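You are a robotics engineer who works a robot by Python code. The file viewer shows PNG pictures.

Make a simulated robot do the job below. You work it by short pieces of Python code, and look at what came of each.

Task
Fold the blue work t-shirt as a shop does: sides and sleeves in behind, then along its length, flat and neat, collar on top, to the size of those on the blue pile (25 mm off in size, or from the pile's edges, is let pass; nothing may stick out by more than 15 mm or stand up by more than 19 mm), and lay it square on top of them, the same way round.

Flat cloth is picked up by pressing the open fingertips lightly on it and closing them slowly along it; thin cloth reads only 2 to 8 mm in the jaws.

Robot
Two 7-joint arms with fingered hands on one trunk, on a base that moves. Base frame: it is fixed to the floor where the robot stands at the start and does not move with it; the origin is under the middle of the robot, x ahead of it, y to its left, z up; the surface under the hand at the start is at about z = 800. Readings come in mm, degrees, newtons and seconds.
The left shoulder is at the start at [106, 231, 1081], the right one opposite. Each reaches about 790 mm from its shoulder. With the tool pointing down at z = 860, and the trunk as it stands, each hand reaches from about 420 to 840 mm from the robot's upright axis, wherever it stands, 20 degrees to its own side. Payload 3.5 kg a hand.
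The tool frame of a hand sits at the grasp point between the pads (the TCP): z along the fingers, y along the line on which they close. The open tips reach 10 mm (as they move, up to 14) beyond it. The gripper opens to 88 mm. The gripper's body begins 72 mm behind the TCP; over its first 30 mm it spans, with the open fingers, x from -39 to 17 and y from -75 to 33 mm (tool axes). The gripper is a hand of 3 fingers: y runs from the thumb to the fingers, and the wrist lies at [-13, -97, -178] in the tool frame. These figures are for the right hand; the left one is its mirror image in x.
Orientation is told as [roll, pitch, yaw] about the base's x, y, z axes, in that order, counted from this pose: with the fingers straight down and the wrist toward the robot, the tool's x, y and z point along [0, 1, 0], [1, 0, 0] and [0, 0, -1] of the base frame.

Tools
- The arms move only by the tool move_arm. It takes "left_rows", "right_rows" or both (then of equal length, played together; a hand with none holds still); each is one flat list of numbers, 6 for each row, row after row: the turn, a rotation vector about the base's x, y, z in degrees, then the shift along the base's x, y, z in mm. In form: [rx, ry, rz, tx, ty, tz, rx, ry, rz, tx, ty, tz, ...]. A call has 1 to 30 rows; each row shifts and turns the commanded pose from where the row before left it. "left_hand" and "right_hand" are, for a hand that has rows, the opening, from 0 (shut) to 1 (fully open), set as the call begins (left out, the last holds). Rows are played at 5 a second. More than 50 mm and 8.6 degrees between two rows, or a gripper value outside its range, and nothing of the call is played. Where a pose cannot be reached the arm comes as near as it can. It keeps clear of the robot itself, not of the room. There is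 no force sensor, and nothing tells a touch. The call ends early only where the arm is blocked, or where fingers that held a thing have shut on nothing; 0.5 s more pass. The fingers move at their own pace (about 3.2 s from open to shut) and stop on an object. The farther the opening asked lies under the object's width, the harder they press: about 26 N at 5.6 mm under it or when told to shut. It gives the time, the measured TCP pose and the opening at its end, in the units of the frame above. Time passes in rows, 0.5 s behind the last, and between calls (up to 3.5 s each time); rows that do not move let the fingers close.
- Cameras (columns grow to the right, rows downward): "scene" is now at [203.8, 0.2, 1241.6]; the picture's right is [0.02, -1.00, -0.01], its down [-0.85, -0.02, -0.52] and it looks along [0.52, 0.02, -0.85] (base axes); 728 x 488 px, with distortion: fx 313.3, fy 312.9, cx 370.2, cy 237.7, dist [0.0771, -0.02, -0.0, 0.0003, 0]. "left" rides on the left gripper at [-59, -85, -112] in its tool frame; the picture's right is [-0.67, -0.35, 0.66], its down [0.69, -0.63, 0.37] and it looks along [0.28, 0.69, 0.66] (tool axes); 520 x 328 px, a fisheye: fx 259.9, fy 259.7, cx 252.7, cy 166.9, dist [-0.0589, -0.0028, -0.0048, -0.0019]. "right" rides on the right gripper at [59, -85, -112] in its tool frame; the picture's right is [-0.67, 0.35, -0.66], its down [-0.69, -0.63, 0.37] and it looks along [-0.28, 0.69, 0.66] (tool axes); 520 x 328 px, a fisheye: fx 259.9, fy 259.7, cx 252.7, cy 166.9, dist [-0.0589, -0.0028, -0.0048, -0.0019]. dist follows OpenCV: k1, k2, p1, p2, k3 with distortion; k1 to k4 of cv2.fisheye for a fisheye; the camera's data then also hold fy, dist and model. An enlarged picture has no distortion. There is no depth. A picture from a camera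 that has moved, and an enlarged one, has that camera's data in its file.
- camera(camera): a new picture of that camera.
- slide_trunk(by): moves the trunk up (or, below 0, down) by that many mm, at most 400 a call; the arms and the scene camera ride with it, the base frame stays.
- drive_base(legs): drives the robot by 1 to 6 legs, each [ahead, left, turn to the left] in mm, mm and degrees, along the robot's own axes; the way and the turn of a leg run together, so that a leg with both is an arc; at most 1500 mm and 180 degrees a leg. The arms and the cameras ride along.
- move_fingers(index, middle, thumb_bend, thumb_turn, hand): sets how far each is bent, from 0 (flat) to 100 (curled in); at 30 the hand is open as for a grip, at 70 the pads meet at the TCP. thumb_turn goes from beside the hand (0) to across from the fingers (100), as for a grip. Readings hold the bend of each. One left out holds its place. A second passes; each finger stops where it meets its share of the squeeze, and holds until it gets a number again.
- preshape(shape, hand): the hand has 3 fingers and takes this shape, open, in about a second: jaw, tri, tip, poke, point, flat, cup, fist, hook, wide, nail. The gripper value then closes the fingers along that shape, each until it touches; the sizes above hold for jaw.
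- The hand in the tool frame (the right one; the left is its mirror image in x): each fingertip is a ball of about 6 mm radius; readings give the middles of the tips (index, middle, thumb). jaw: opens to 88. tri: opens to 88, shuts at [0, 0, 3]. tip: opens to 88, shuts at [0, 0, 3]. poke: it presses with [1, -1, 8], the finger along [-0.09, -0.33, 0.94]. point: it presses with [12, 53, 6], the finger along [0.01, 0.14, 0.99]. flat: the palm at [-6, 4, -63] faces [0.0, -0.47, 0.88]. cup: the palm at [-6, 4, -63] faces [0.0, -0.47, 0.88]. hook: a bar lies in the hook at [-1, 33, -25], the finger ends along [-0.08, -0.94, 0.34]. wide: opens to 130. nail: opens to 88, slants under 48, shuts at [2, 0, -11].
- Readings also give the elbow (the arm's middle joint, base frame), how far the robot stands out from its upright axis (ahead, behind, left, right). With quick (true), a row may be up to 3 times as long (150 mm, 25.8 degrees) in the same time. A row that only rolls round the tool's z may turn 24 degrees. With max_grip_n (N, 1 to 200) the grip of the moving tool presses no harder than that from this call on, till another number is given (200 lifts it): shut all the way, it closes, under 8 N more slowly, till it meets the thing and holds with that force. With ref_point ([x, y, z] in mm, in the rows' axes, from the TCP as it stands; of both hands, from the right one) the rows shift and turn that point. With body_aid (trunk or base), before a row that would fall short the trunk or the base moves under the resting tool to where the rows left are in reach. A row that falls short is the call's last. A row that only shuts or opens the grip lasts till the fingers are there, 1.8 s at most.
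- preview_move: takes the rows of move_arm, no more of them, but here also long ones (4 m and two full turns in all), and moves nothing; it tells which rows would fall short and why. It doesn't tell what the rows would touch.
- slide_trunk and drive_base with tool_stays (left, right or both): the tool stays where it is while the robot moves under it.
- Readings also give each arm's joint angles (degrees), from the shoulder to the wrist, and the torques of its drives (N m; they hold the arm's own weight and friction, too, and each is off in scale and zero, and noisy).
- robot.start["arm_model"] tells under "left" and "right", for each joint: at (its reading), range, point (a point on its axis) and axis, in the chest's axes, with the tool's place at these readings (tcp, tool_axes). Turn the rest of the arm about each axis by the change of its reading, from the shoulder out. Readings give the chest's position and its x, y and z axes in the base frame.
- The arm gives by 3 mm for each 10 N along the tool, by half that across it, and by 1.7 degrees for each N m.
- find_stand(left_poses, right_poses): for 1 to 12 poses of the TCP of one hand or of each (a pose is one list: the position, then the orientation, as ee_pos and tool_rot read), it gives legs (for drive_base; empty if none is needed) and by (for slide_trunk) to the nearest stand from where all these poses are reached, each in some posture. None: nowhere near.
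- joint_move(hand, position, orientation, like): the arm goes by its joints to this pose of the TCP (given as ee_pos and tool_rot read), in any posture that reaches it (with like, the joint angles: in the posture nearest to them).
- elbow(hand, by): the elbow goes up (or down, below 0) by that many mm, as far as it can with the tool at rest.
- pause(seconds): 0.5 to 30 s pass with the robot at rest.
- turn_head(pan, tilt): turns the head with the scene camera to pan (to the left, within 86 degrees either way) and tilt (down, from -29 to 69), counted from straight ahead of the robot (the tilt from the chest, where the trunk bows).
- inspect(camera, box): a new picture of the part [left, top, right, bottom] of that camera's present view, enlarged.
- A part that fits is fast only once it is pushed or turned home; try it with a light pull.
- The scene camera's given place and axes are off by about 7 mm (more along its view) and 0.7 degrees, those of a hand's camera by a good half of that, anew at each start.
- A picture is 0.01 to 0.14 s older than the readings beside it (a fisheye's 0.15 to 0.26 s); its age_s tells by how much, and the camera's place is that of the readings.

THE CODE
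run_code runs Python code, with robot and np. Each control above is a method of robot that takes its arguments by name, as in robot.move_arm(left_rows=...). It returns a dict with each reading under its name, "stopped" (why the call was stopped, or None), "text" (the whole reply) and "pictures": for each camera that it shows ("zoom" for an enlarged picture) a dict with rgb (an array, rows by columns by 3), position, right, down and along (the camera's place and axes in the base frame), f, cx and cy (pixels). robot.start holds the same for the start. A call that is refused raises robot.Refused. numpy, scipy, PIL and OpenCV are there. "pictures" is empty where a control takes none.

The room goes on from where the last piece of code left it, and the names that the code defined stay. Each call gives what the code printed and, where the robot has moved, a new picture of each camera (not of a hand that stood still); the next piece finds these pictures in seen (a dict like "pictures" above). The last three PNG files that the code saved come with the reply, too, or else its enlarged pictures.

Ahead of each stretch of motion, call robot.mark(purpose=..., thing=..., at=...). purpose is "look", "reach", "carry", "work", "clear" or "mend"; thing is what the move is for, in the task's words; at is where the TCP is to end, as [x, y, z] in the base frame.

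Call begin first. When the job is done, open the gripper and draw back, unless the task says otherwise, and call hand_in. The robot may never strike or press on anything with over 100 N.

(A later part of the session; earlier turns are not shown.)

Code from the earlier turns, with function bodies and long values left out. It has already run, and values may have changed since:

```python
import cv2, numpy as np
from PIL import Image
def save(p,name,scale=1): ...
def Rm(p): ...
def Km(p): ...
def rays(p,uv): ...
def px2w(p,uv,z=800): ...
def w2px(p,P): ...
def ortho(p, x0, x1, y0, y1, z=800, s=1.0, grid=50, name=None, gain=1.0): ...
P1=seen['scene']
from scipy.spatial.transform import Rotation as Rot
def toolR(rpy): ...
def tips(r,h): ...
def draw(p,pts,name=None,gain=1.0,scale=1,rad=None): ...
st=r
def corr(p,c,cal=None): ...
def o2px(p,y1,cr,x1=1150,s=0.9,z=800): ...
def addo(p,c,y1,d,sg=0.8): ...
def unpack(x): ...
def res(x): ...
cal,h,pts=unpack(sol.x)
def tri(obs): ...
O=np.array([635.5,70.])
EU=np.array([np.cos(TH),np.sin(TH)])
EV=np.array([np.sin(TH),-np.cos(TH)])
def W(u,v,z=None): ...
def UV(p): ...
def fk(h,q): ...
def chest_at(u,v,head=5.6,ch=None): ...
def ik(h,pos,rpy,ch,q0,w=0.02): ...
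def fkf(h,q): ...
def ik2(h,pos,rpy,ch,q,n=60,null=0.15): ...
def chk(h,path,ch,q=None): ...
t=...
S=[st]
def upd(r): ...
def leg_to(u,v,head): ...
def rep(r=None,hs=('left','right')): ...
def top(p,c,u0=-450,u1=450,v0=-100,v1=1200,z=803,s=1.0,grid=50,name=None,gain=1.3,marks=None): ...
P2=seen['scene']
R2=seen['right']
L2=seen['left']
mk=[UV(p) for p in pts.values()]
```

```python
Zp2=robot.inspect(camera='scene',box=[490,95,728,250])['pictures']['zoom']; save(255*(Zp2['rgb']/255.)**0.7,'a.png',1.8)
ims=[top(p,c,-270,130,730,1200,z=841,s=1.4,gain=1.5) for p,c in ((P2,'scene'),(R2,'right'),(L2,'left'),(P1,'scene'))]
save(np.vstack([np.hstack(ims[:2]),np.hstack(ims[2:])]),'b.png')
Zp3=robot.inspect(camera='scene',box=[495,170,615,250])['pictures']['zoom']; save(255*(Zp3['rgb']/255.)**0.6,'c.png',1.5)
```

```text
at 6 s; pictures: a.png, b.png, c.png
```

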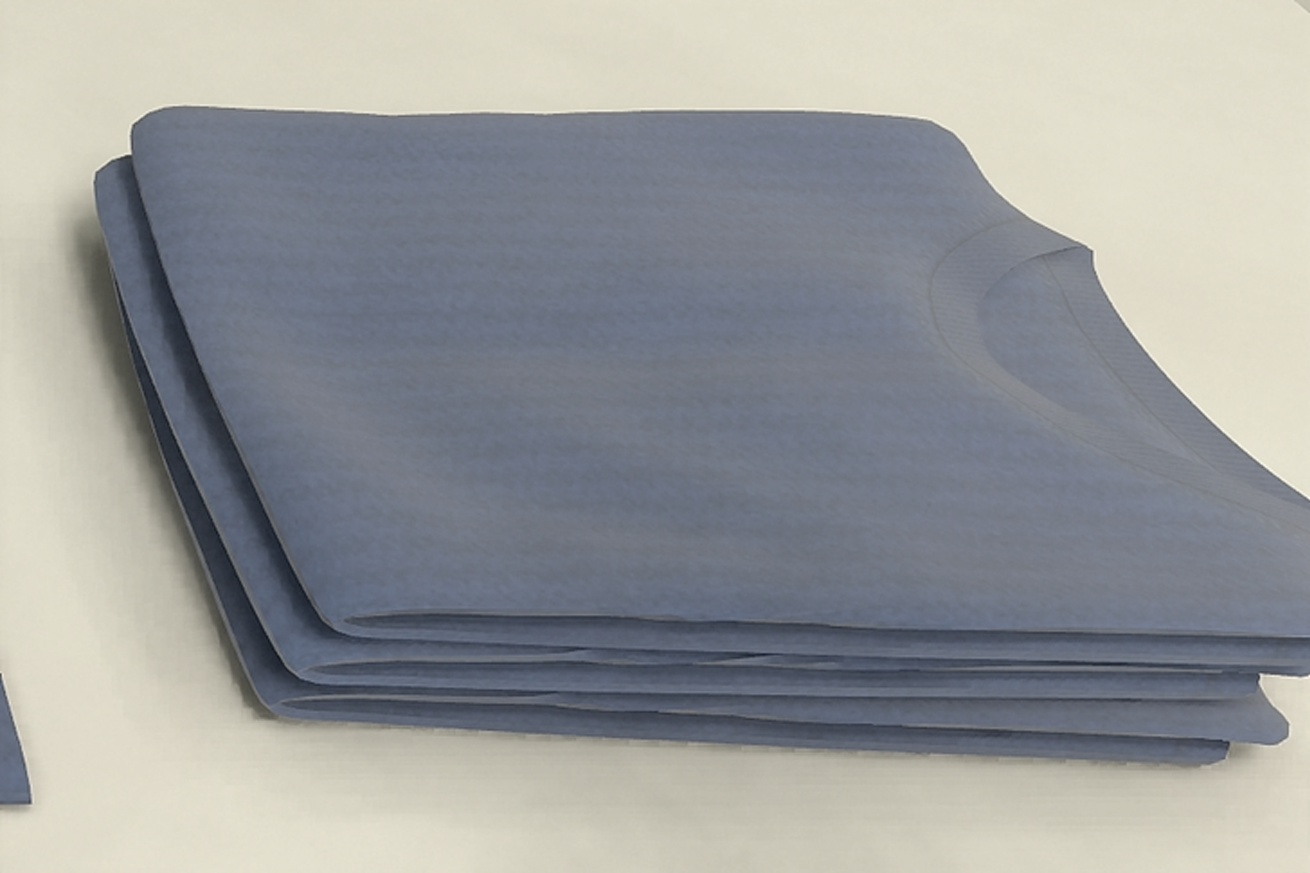

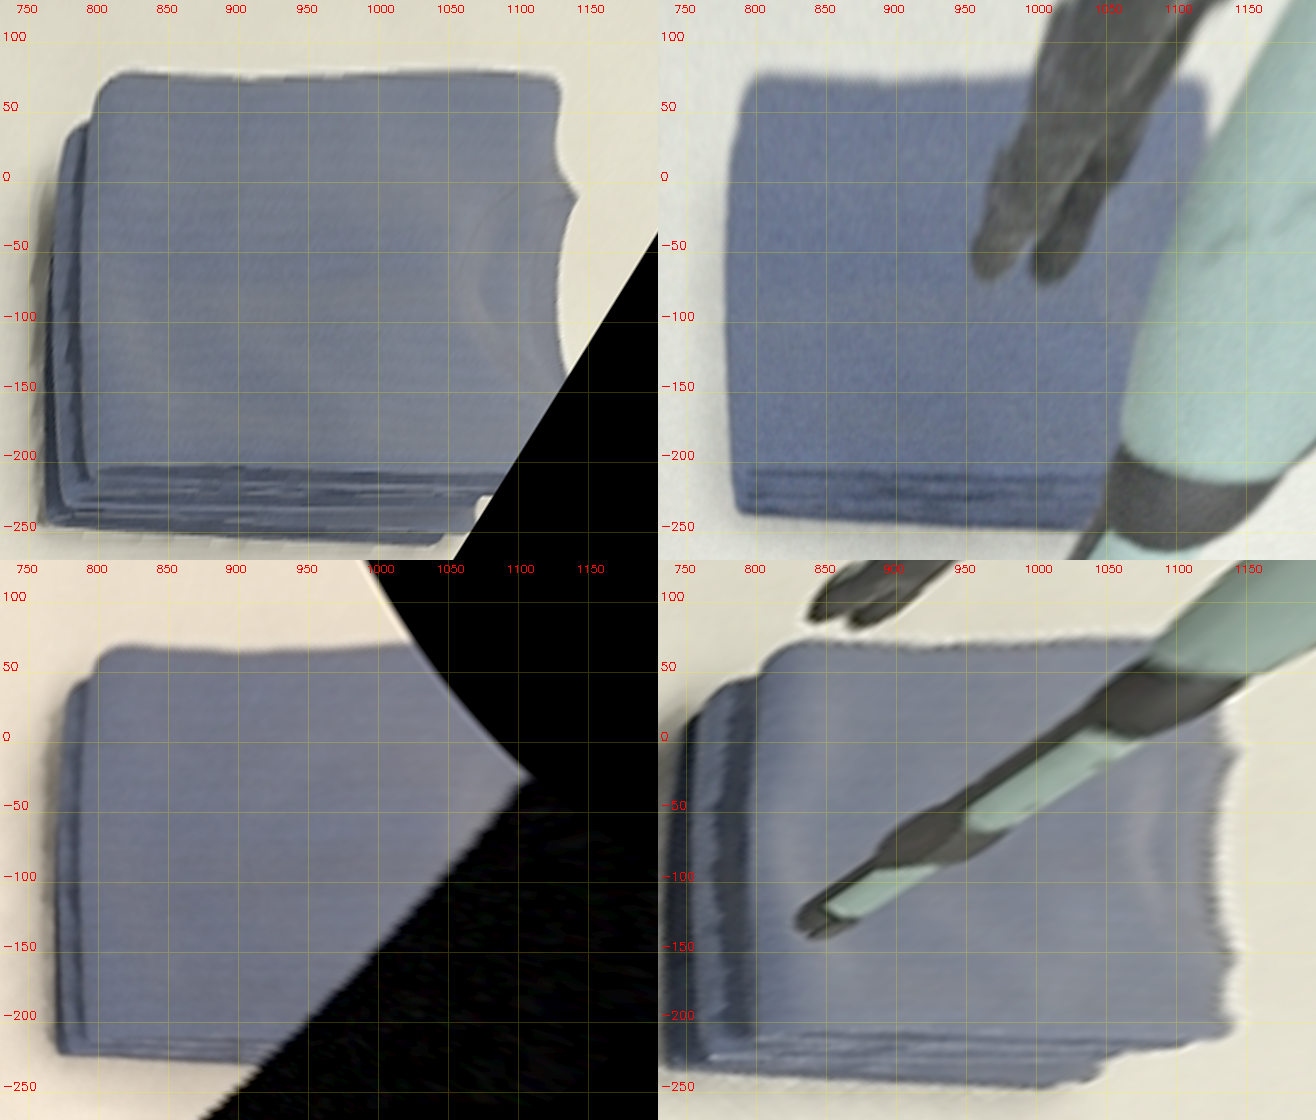

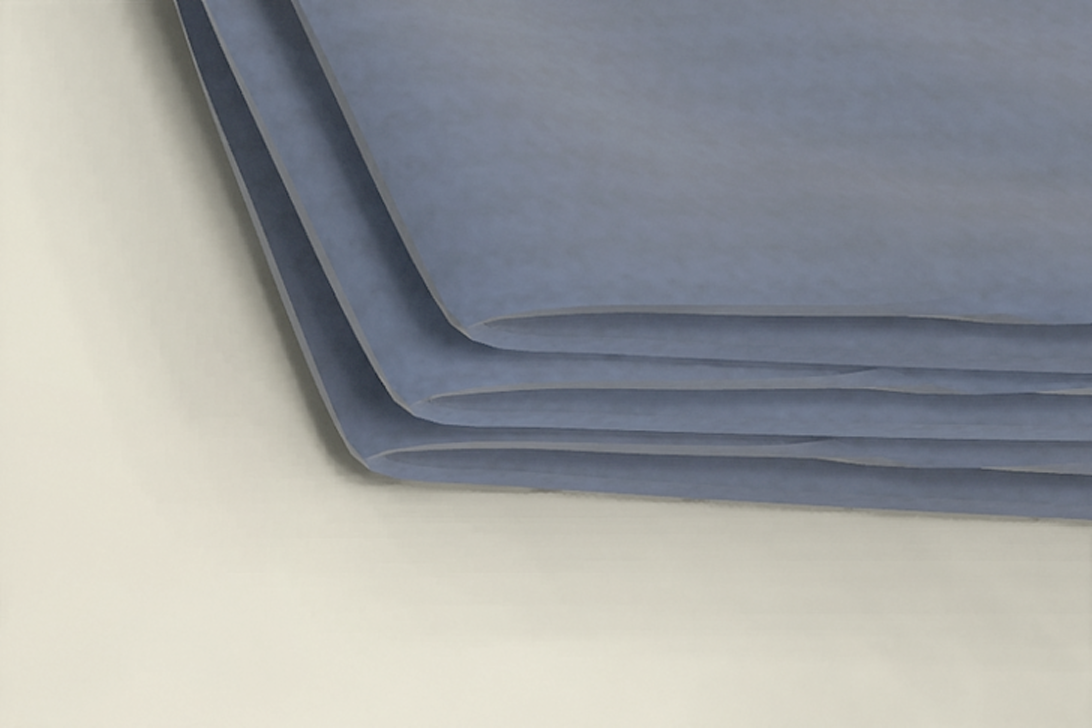

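```python
from scipy.interpolate import PchipInterpolator
from scipy.spatial.transform import Slerp
HD=5.6
def ori(yaw=0,pitch=0,roll=0):
    # yaw about z (from the table's axes), then pitch about the table's lateral axis, roll about its u axis
    return Rot.from_euler('z',HD,degrees=True)*Rot.from_euler('x',roll,degrees=True)*Rot.from_euler('y',pitch,degrees=True)*Rot.from_euler('z',yaw,degrees=True)
CMD={}
def sync(hs=('left','right')):
    for h in hs: CMD[h]=(np.array(S[0][h+'_ee_pos'],float),Rot.from_euler('xyz',S[0][h+'_tool_rot'],degrees=True))
def cur(h): return np.r_[UV(CMD[h][0]),CMD[h][0][2]]
def path(h,wps,n,ease=True,ts=None):
    # wps: list of (u,v,z,Rot or None); returns n poses
    P=[CMD[h][0]]+[W(*w[:3]) for w in wps]; R=[CMD[h][1]]
    for w in wps: R.append(w[3] if len(w)>3 and w[3] is not None else R[-1])
    P=np.array(P)
    if ts is None:
        d=np.maximum(np.linalg.norm(np.diff(P,axis=0),axis=1),[5.5*np.degrees((b*a.inv()).magnitude()) for a,b in zip(R,R[1:])])+1e-3
        ts=np.r_[0,np.cumsum(d)]/d.sum()
    else: ts=np.r_[0,ts]
    s=np.arange(1,n+1)/n
    if ease: s=0.45*s+0.55*(s*s*(3-2*s))
    s=np.clip(s,0,1); ts[-1]=1.0
    return list(zip(PchipInterpolator(ts,P)(s),Slerp(ts,Rot.concatenate(R))(s)))
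def rows(h,poses):
    p,R=CMD[h]; o=[]
    for p2,R2 in poses:
        o+=list(np.degrees((R2*R.inv()).as_rotvec()))+list(p2-p); p,R=p2,R2
    return [float(x) for x in o]
def play(L=None,R=None,lh=None,rh=None,preview=False,**kw):
    a={}
    if L: a['left_rows']=rows('left',L)
    if R: a['right_rows']=rows('right',R)
    if preview:
        for k,v in a.items():
            v=np.array(v).reshape(-1,6); print(k,len(v),'max step',np.linalg.norm(v[:,3:],axis=1).max().round(1),np.linalg.norm(v[:,:3],axis=1).max().round(1))
        t=robot.preview_move(**a); print(t['text']); return t
    if lh is not None: a['left_hand']=lh
    if rh is not None: a['right_hand']=rh
    r=upd(robot.move_arm(**a,**kw))
    if L: CMD['left']=L[-1]
    if R: CMD['right']=R[-1]
    rep(r,[h for h,x in (('left',L),('right',R)) if x])
    for h,x in (('left',L),('right',R)):
        if x: print('  ',h,'meas-cmd',np.array(r[h+'_ee_pos'])-CMD[h][0],'tips',r[h+'_fingertips'])
    if r['stopped'] or 'short' in r['text']: print(r['text'])
    return r
sync()
L=path('left',[(-335,200,920,ori(-8)),(-346.2,175.5,845,ori(-8))],16); R=path('right',[(-235,690,920,ori(45)),(-224.3,678.3,845,ori(45))],16)
play(L,R,preview=True);
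```

```text
left_rows 16 max step 37.9 0.8
right_rows 16 max step 28.8 4.5
every row is in reach
left fingertips at the last pose, as now bent (base frame): [[355.0, -145.0, 845.0], [357.0, -131.0, 844.0], [257.0, -136.0, 846.0]]
right fingertips at the last pose, as now bent (base frame): [[504.0, -585.0, 845.0], [516.0, -593.0, 844.0], [445.0, -665.0, 846.0]]
at 6 s; pictures: scene
```

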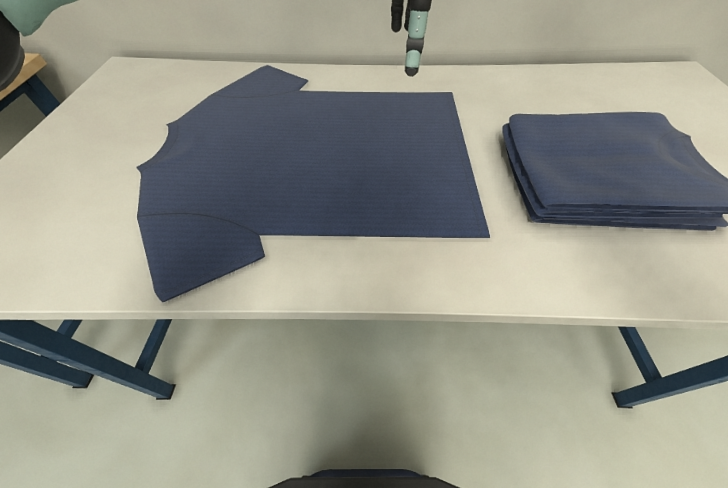

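```python
robot.mark(purpose='reach',thing='near sleeve tip and near hem corner of the blue work t-shirt',at=W(-346.2,175.5,812).tolist())
r=play(L,R,lh=0.46,rh=0.46)
```

```text
t 10.7 stopped None base [-799.5  486.8] 6.3 chest 1064.9
  left [-347.5  174.7] 846.6 [-0.1, -0.1, -2.2] w 39.4 q [44.0, 100.1, -40.8, 135.0, 71.4, -58.2, 75.1] tq [5.66, 8.89, 5.85, -0.19, -0.06, 0.21, 0.13]
  right [-225.9  677. ] 847.4 [-0.2, -0.2, 50.6] w 40.7 q [53.6, 56.1, -26.2, 103.5, 94.0, -84.7, 23.6] tq [11.18, 9.58, 4.03, 1.65, 0.03, 0.37, 0.01]
   left meas-cmd [-1.4  0.6  1.6] tips [[-5.1, 26.8, 2.6], [9.4, 25.0, 3.0], [0.6, -27.7, 3.0]]
   right meas-cmd [-1.8  1.2  2.4] tips [[5.2, 26.0, 2.9], [-9.1, 26.4, 3.3], [-0.3, -27.9, 1.8]]
at 11 s; pictures: scene, right, left
```

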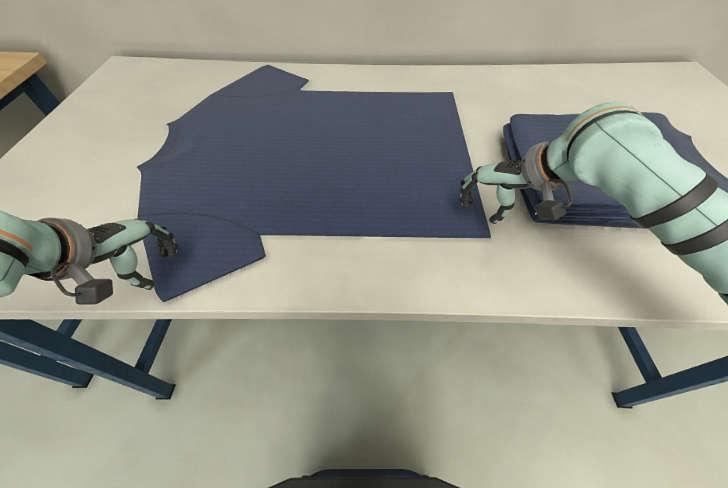

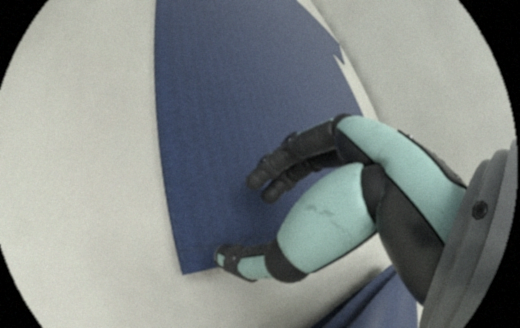

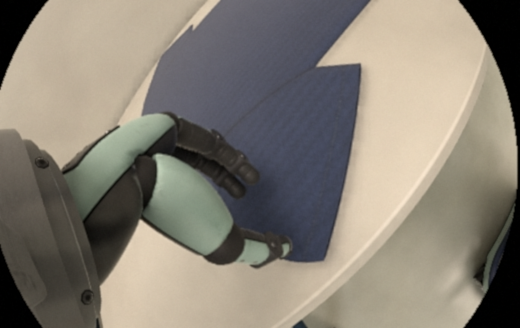

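```python
def tuv(h,r=None): return UV(tips(r or S[0],h))
def now():
    r=robot.camera(camera='scene'); return r
rr=now(); print([k for k in rr if 'pos' in k]); 
if 'left_ee_pos' in rr: upd(rr); rep()
L3=seen['left']; R3=seen['right']
a=top(L3,'left',-420,-270,110,330,s=3,grid=10*2,marks=list(tuv('left'))+mk,gain=1.4)
b=top(R3,'right',-290,-140,560,780,s=3,grid=20,marks=list(tuv('right'))+mk,gain=1.4)
save(np.hstack([a,b]),'a.png')
print(tuv('left'),tuv('right'))
```

```text
[]
[[-321.6  183.4]
 [-321.5  168.8]
 [-374.9  170.4]] [[-211.2  654.9]
 [-200.8  664.8]
 [-245.4  696.9]]
at 11 s; pictures: a.png
```

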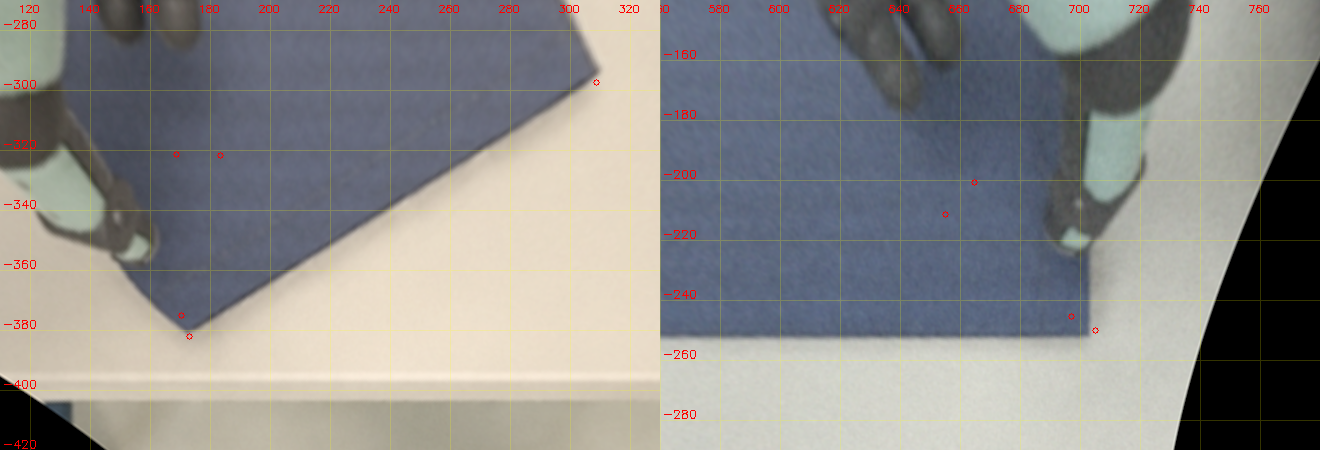

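```python
L=path('left',[(-342,176,814,None)],5); R=path('right',[(-222.5,677,814,None)],5)
r=play(L,R)
```

```text
t 12.1 stopped None base [-799.5  486.8] 6.3 chest 1064.9
  left [-343.5  175.2] 815.6 [-0.1, -0.1, -2.2] w 39.4 q [41.3, 95.4, -42.5, 132.9, 64.9, -58.3, 76.3] tq [5.99, 8.35, 6.01, 0.3, -0.08, 0.08, 0.13]
  right [-223.8  676.7] 816.2 [-0.2, -0.1, 50.6] w 40.7 q [50.8, 53.9, -26.9, 101.8, 90.1, -81.4, 20.3] tq [11.3, 8.68, 3.97, 2.04, 0.06, 0.38, 0.02]
   left meas-cmd [-1.6  0.6  1.6] tips [[-5.1, 26.8, 2.6], [9.4, 25.0, 3.0], [0.6, -27.7, 3.0]]
   right meas-cmd [-1.3  0.2  2.2] tips [[5.2, 26.0, 2.9], [-9.1, 26.4, 3.3], [-0.3, -27.9, 1.8]]
at 12 s; pictures: scene, right, left
```

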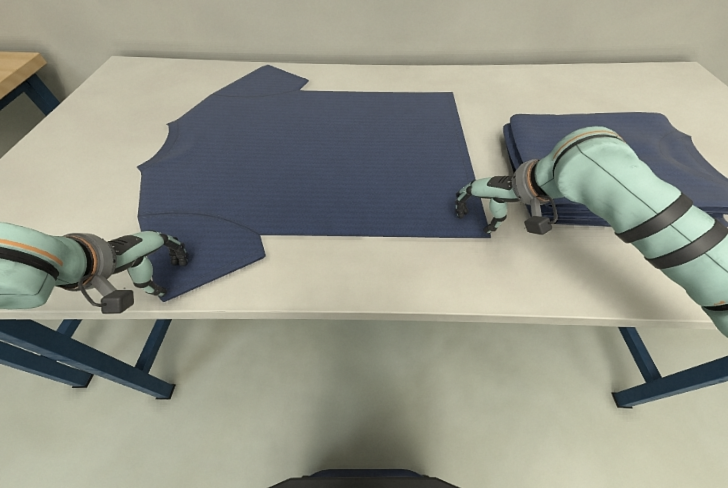

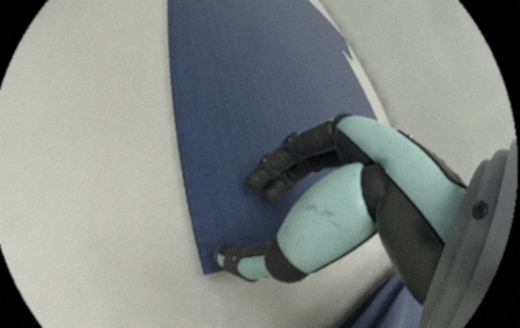

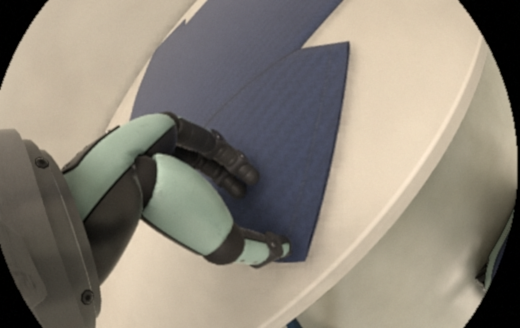

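```python
L=path('left',[(-342,176,808,None)],2); R=path('right',[(-222.5,677,807.5,None)],2)
r=play(L,R); print(r['left_bend'],r['right_bend'])
def handzoom(hs=('left','right'),name='a.png',g=0.65):
    ims=[]
    for h in hs:
        box=[170,140,330,300] if h=='left' else [175,140,335,300]
        Z=robot.inspect(camera=h,box=box)['pictures']['zoom']; ims.append(255*(Z['rgb']/255.)**g)
    save(np.hstack(ims),name,1.3)
handzoom()
```

```text
t 13.0 stopped None base [-799.5  486.8] 6.3 chest 1065.1
  left [-342.9  175.2] 811.1 [-0.1, -0.1, -2.2] w 39.8 q [40.8, 94.5, -42.8, 132.4, 63.9, -58.2, 76.2] tq [4.8, 8.31, 4.46, 0.35, 0.19, -0.09, 0.15]
  right [-224.   676.1] 810.9 [-0.2, -0.3, 50.6] w 40.8 q [50.3, 53.4, -27.1, 101.3, 89.3, -80.7, 19.7] tq [10.07, 7.76, 3.02, 1.51, 0.15, 0.04, 0.01]
   left meas-cmd [-1.   0.7  3.1] tips [[-5.1, 26.8, 2.6], [9.4, 25.0, 3.0], [0.6, -27.7, 3.0]]
   right meas-cmd [-1.6  0.8  3.4] tips [[5.2, 26.0, 2.9], [-9.1, 26.4, 3.3], [-0.3, -27.9, 1.8]]
[52.0, 52.0, 52.0, 100.0] [52.0, 52.0, 50.0, 100.0]
at 13 s; pictures: scene, right, left, a.png
```

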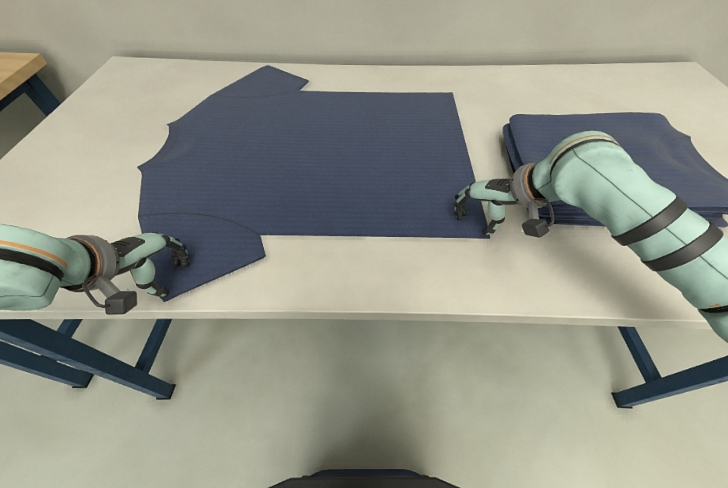

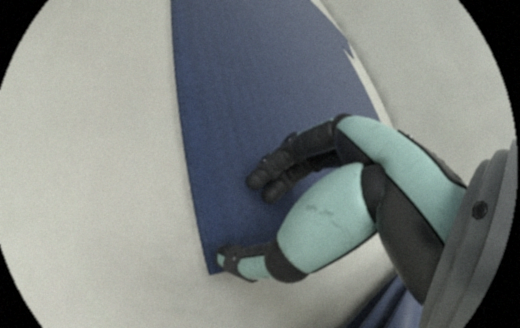

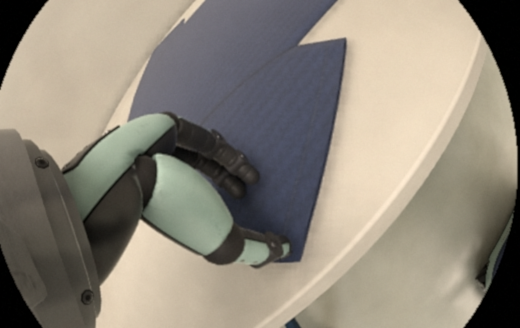

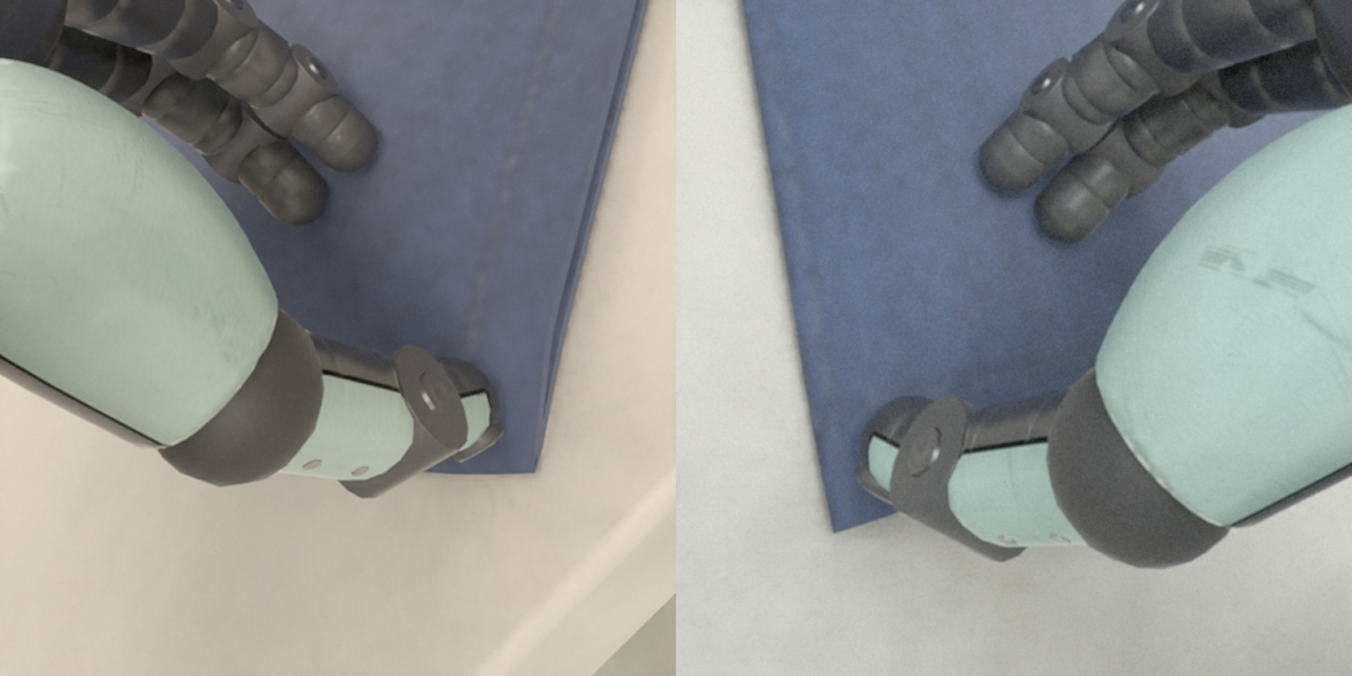

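```python
robot.mark(purpose='work',thing='pinch the near sleeve tip and hem corner of the blue work t-shirt',at=W(-324,178.5,807).tolist())
def hold(P,n): return P+[P[-1]]*n
L=hold(path('left',[(-342+17*.99,176+17*.14,807,None)],7,ease=False),2); R=hold(path('right',[(-222.5+12,677-12,806.5,None)],7,ease=False),2)
r=play(L,R,lh=0,rh=0); print(r['left_bend'],r['right_bend'])
handzoom()
```

```text
t 15.3 stopped None base [-799.5  486.8] 6.3 chest 1065.1
  left [-326.4  177.9] 811.8 [0.0, -0.2, -2.3] w 0.0 q [43.4, 91.2, -43.2, 129.2, 66.2, -60.4, 74.0] tq [4.37, 7.28, 3.09, 0.23, 0.46, -0.16, 0.05]
  right [-212.7  664.1] 812.0 [-0.2, -0.2, 50.7] w 0.0 q [53.0, 51.1, -28.5, 98.5, 88.5, -81.2, 19.8] tq [8.45, 8.32, 2.25, 1.12, -0.05, -0.32, 0.02]
   left meas-cmd [-1.3  0.4  4.8] tips [[-4.5, 2.8, 2.2], [8.6, 3.3, 4.6], [1.2, -9.4, 2.9]]
   right meas-cmd [-2.3  0.7  5.5] tips [[5.5, 3.4, 4.8], [-8.3, 2.6, 3.8], [0.8, -9.5, 4.2]]
[70.0, 71.0, 69.0, 100.0] [70.0, 70.0, 70.0, 100.0]
at 15 s; pictures: scene, right, left, a.png
```

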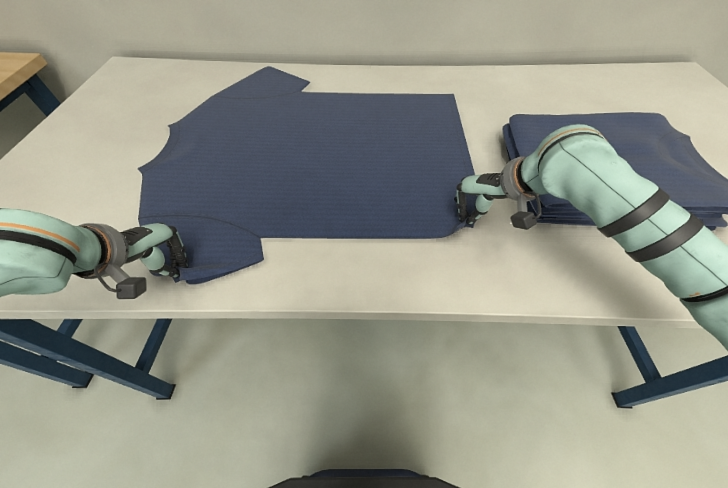

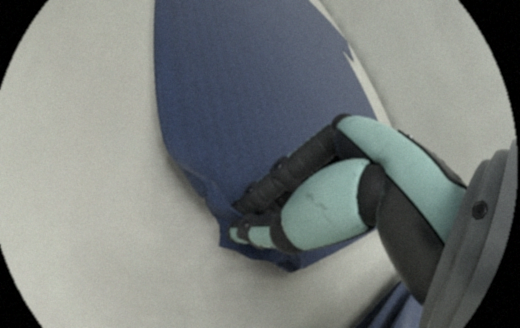

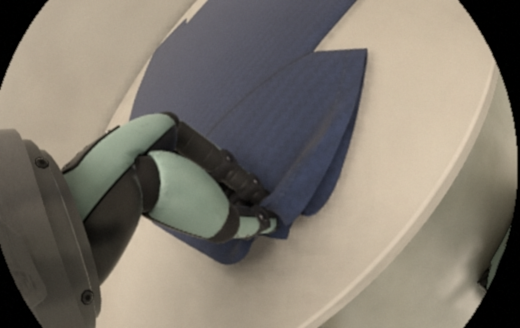

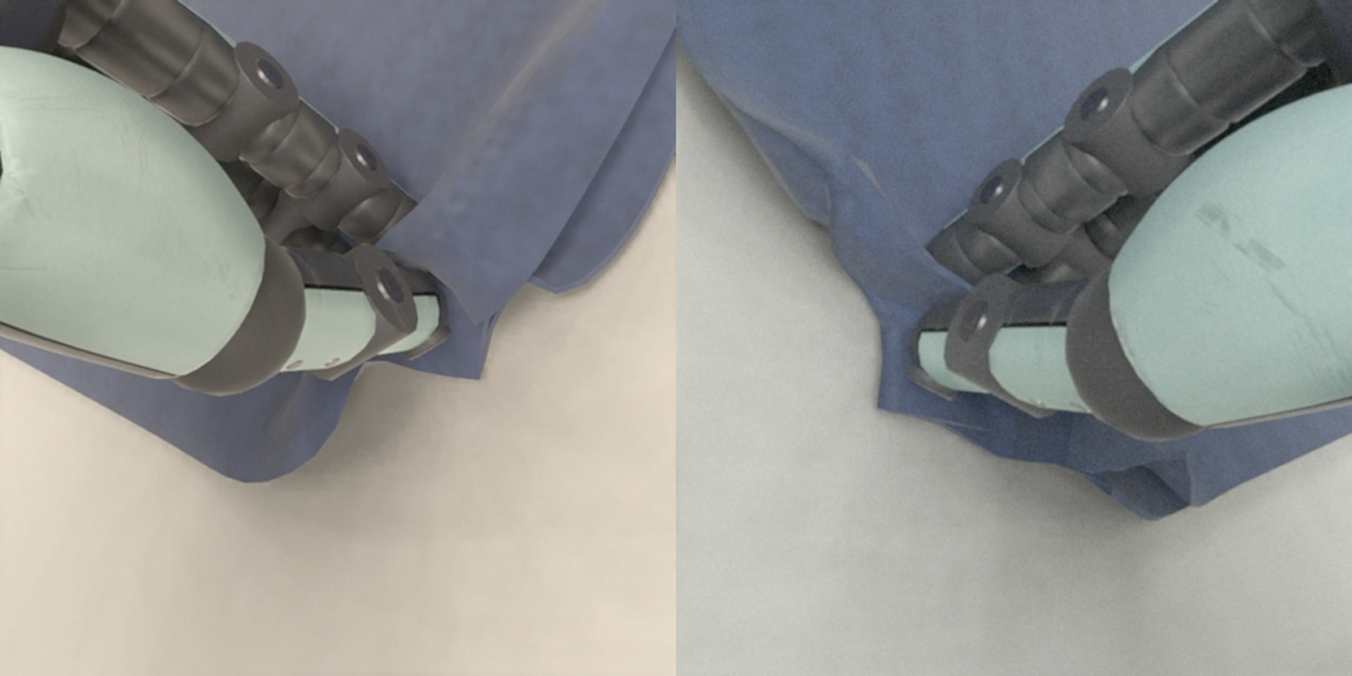

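```python
robot.mark(purpose='work',thing='fold the near side and sleeve of the blue work t-shirt in',at=W(55,178,830).tolist())
def arc(uf,r,a0,a1,n,k=0.92,sg=1,z0=810):
    a=np.radians(np.linspace(a0,a1,n)); return [(uf-sg*r*np.cos(t),z0+k*r*np.sin(t)) for t in a]
L=path('left',[(u,178,z,None) for u,z in arc(-138,185,15,50,3)],7); R=path('right',[(u,665,z,None) for u,z in arc(-138,72,15,50,3,k=1.0)],7)
r=play(L,R); handzoom()
```

```text
t 17.7 stopped None base [-799.5  486.8] 6.3 chest 1065.0
  left [-258.2  176.3] 942.4 [-0.1, -0.1, -2.2] w 0.0 q [65.5, 88.2, -39.3, 116.0, 96.5, -78.6, 63.1] tq [8.09, 7.36, 7.17, -0.75, -0.07, 0.23, 0.13]
  right [-185.6  664.1] 867.7 [-0.2, -0.2, 50.6] w 0.0 q [61.7, 51.5, -28.0, 93.4, 95.4, -87.5, 21.3] tq [12.65, 8.39, 4.03, 1.99, 0.01, 0.35, 0.04]
   left meas-cmd [-1.5  1.5  2. ] tips [[-5.6, 4.0, 3.8], [7.2, 0.2, 1.5], [-1.2, -6.9, 3.4]]
   right meas-cmd [-1.4  0.8  2.5] tips [[5.5, 3.4, 4.8], [-7.5, 3.9, 4.3], [0.8, -9.5, 4.2]]
at 18 s; pictures: scene, right, left, a.png
```

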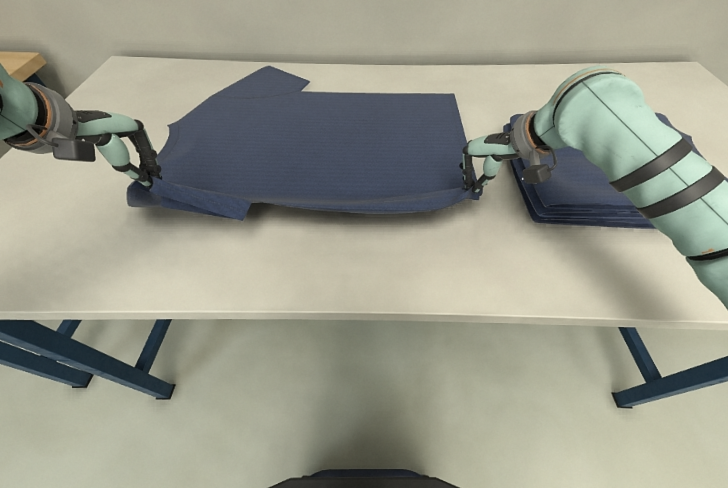

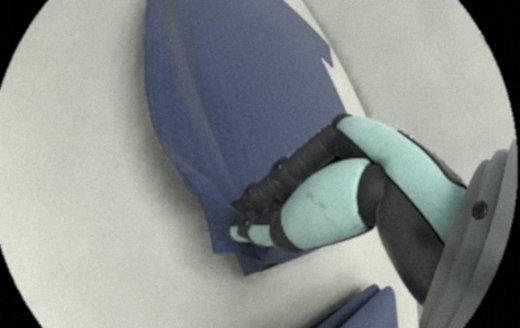

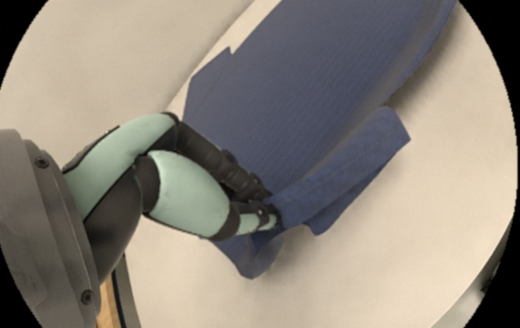

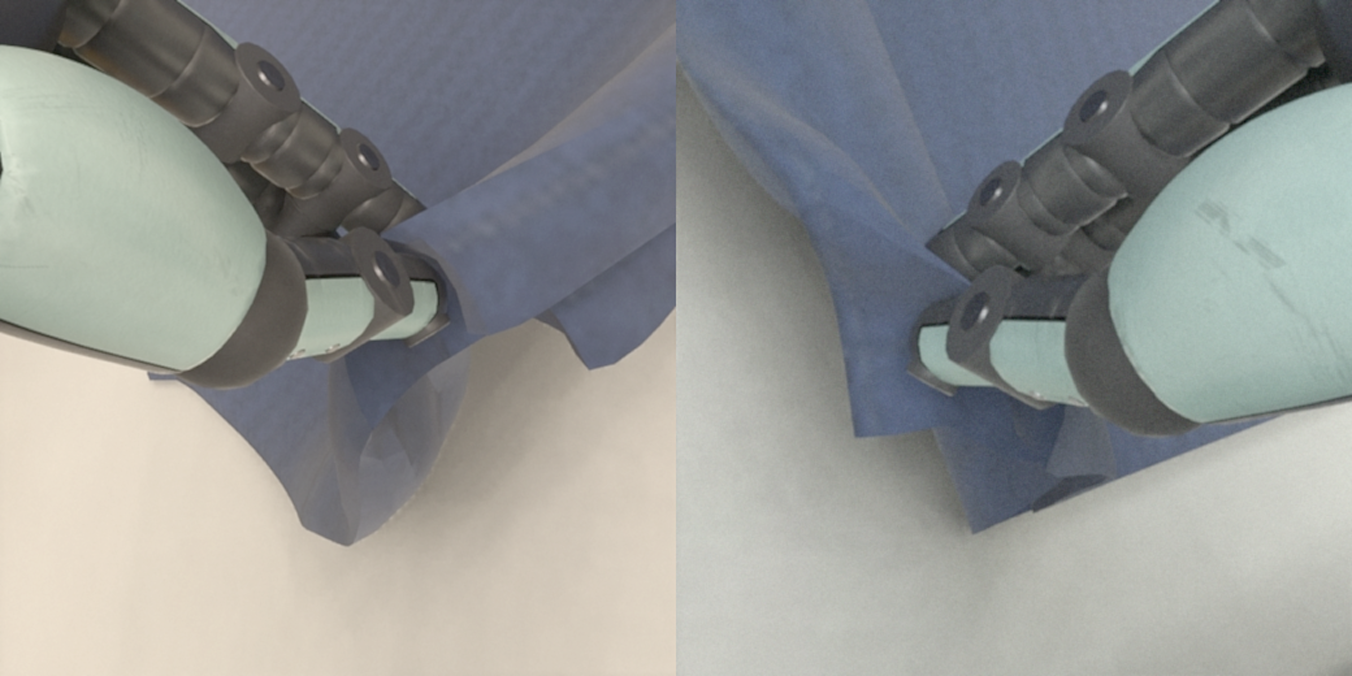

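```python
L=path('left',[(u,178,z,o) for (u,z),o in zip(arc(-138,185,67,105,3),(ori(-6,2),ori(-4,6),ori(0,10)))],7)
R=path('right',[(u,665,z,o) for (u,z),o in zip(arc(-138,72,67,105,3,k=1.0),(ori(46,2),ori(48,6),ori(50,10)))],7)
t=robot.preview_move(left_rows=rows('left',L),right_rows=rows('right',R)); print(t['text'][:200])
if 'every row' in t['text']:
    r=play(L,R); handzoom()
```

```text
every row is in reach
left fingertips at the last pose, as now bent (base frame): [[565.0, -121.0, 972.0], [561.0, -107.0, 974.0], [553.0, -117.0, 975.0]]
right fingertips at the last pose, as now ben
t 20.7 stopped None base [-799.5  486.8] 6.3 chest 1065.0
  left [-92.3 176.6] 976.6 [0.1, 9.9, 5.7] w 0.0 q [93.9, 53.4, -48.7, 54.4, 99.7, -98.8, 48.2] tq [14.8, 4.82, 5.27, 0.53, 0.08, 0.22, 0.09]
  right [-121.5  664.5] 881.9 [7.5, 6.3, 56.0] w 0.0 q [79.1, 40.9, -31.1, 57.2, 108.3, -98.7, 5.9] tq [16.17, 7.45, 2.94, 2.56, 0.18, 0.38, 0.03]
   left meas-cmd [-2.3  1.1  2.2] tips [[-5.6, 4.0, 3.8], [7.2, 0.2, 1.5], [-1.2, -6.9, 3.4]]
   right meas-cmd [-2.2  0.3  2.4] tips [[5.5, 3.4, 4.8], [-7.5, 3.9, 4.3], [0.8, -9.5, 4.2]]
at 21 s; pictures: scene, right, left, a.png
```

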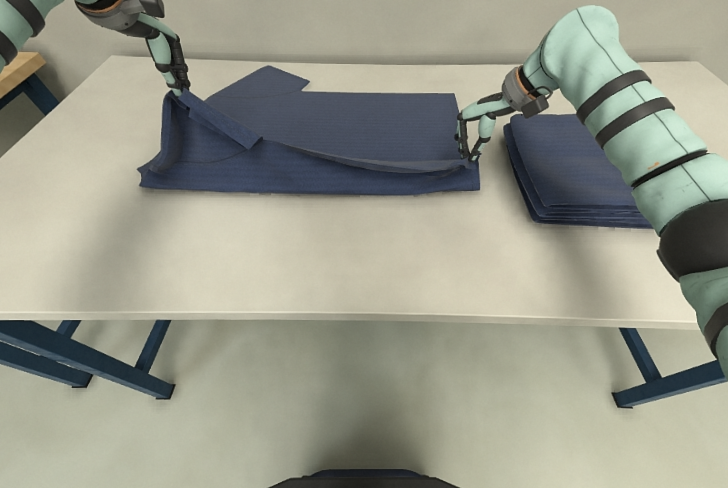

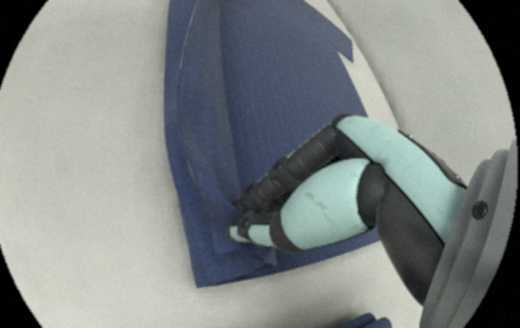

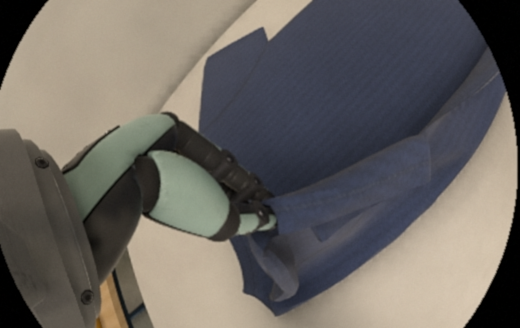

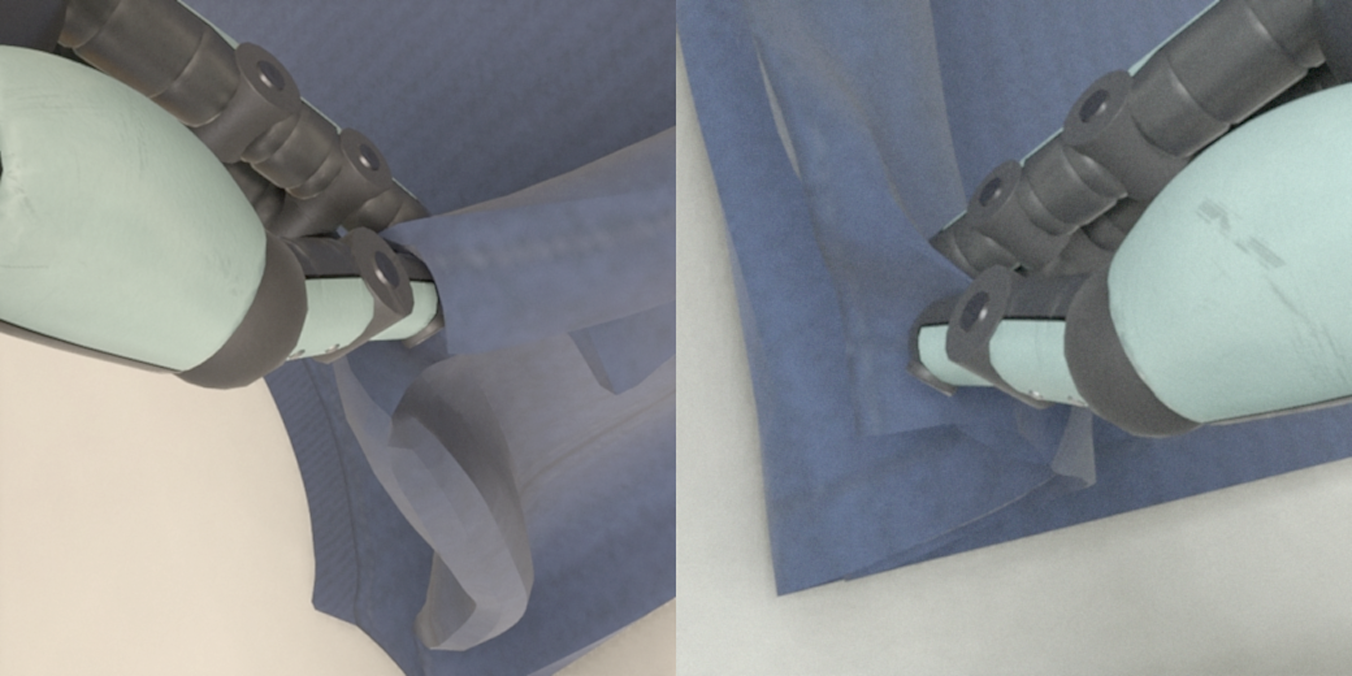

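```python
P=seen['scene']
top(P,'scene',-300,420,-60,800,s=1.3,name='a.png',marks=mk,gain=1.5)
def zoom(box,name,cam='scene',g=0.6,sc=1.7):
    Z=robot.inspect(camera=cam,box=box)['pictures']['zoom']; save(255*(Z['rgb']/255.)**g,name,sc); return Z
zoom([120,60,320,200],'b.png'); zoom([340,100,500,210],'c.png');
```

```text
at 21 s; pictures: a.png, b.png, c.png
```

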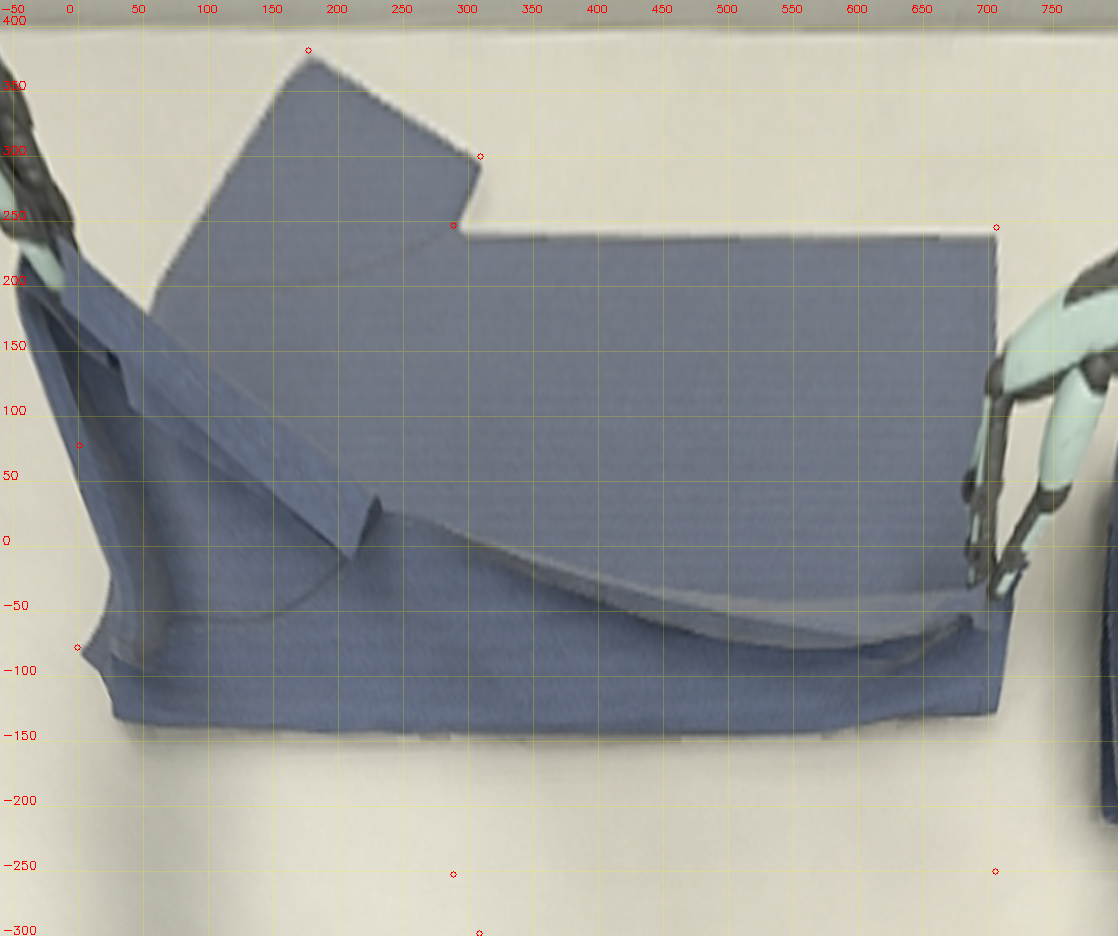

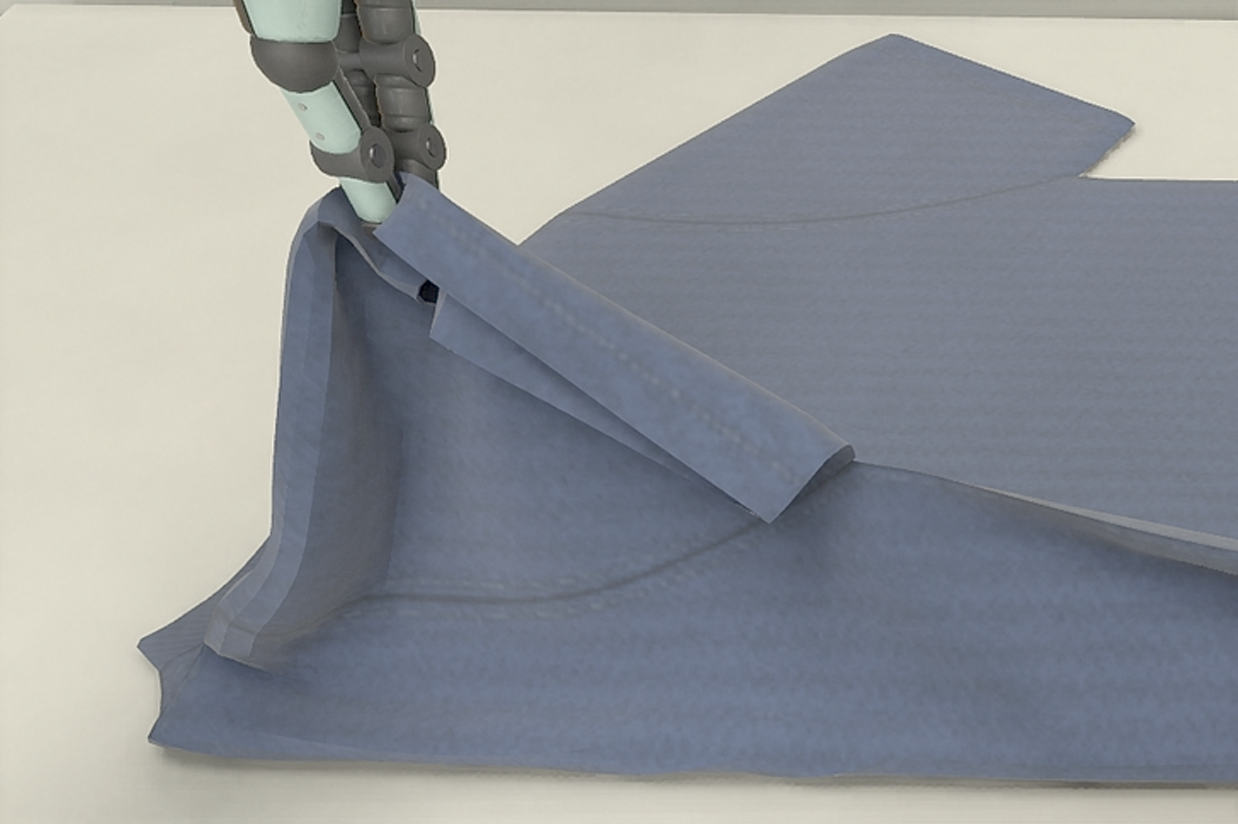

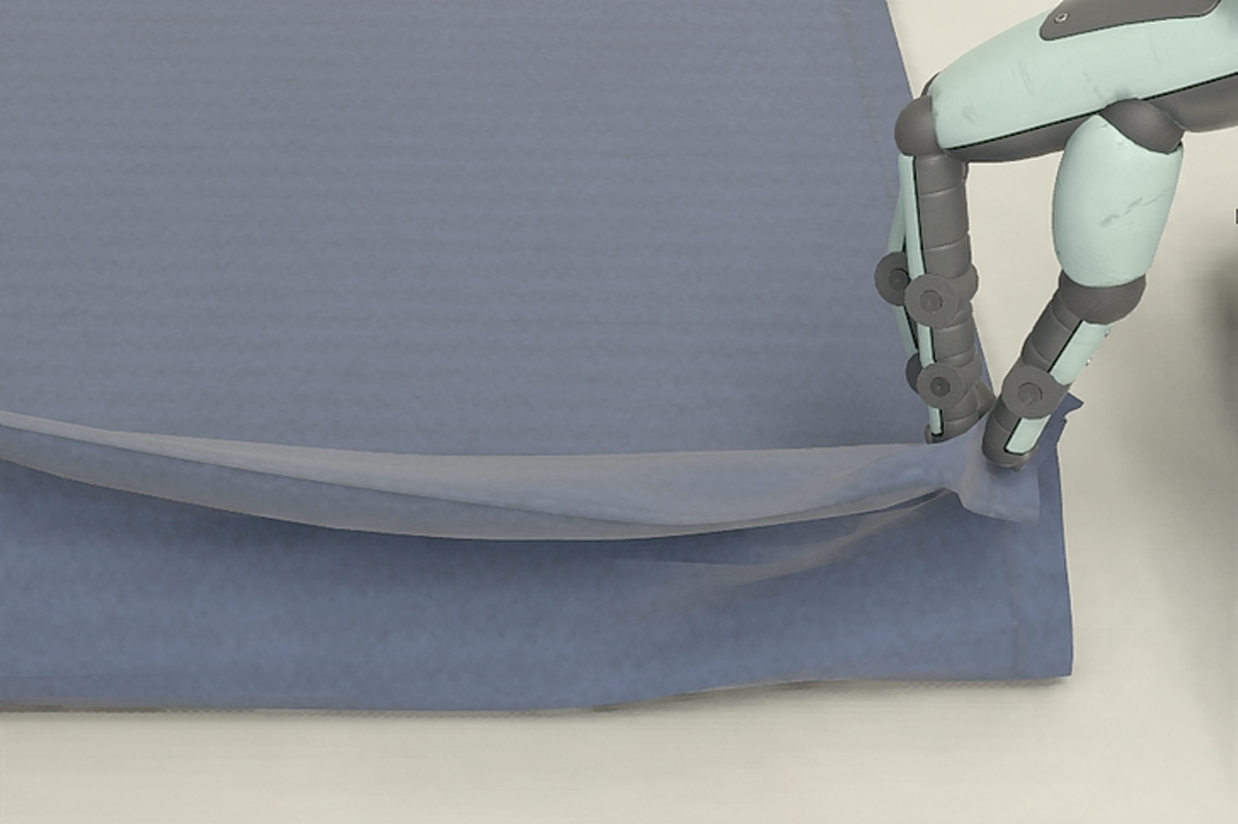

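```python
robot.mark(purpose='work',thing='fold the near side and sleeve of the blue work t-shirt in',at=W(48,178,835).tolist())
r=upd(robot.drive_base(legs=[leg_to(-560,465,5.6)],tool_stays='both')); rep(); print(r['text'][-400:])
```

```text
t 26.6 stopped None base [-558.7  462.4] 5.9 chest 1065.0
  left [-96.7 176.3] 976.4 [-0.1, 9.9, 5.4] w 0.0 q [77.7, 94.9, -44.2, 126.1, 115.3, -95.9, 83.6] tq [7.48, 4.93, 5.77, -2.07, -0.09, 0.02, 0.08]
  right [-125.2  663.4] 882.2 [7.6, 6.4, 55.9] w 0.0 q [46.1, 70.8, -20.2, 126.2, 113.4, -90.5, 36.4] tq [8.89, 9.61, 3.69, 0.37, 0.08, 0.27, -0.01]
-90.5, 36.4]
right_joint torques: [8.89, 9.61, 3.69, 0.37, 0.08, 0.27, -0.01]
right_elbow: [407.0, -917.0, 987.0]
trunk travel left (down, up): [-148.0, 306.0]
robot x, y, heading: [124.6, -444.7, 5.9]
stands out: [520.0, 260.0, 580.0, 570.0]
chest position: [167.6, -441.1, 1065.0]
chest axes: [[0.964, 0.097, -0.2478], [-0.1002, 0.995, -0.0002], [0.2465, 0.025, 0.9688]]
head pan, tilt: [0.0, 38.0]
at 27 s; pictures: scene, right, left
```

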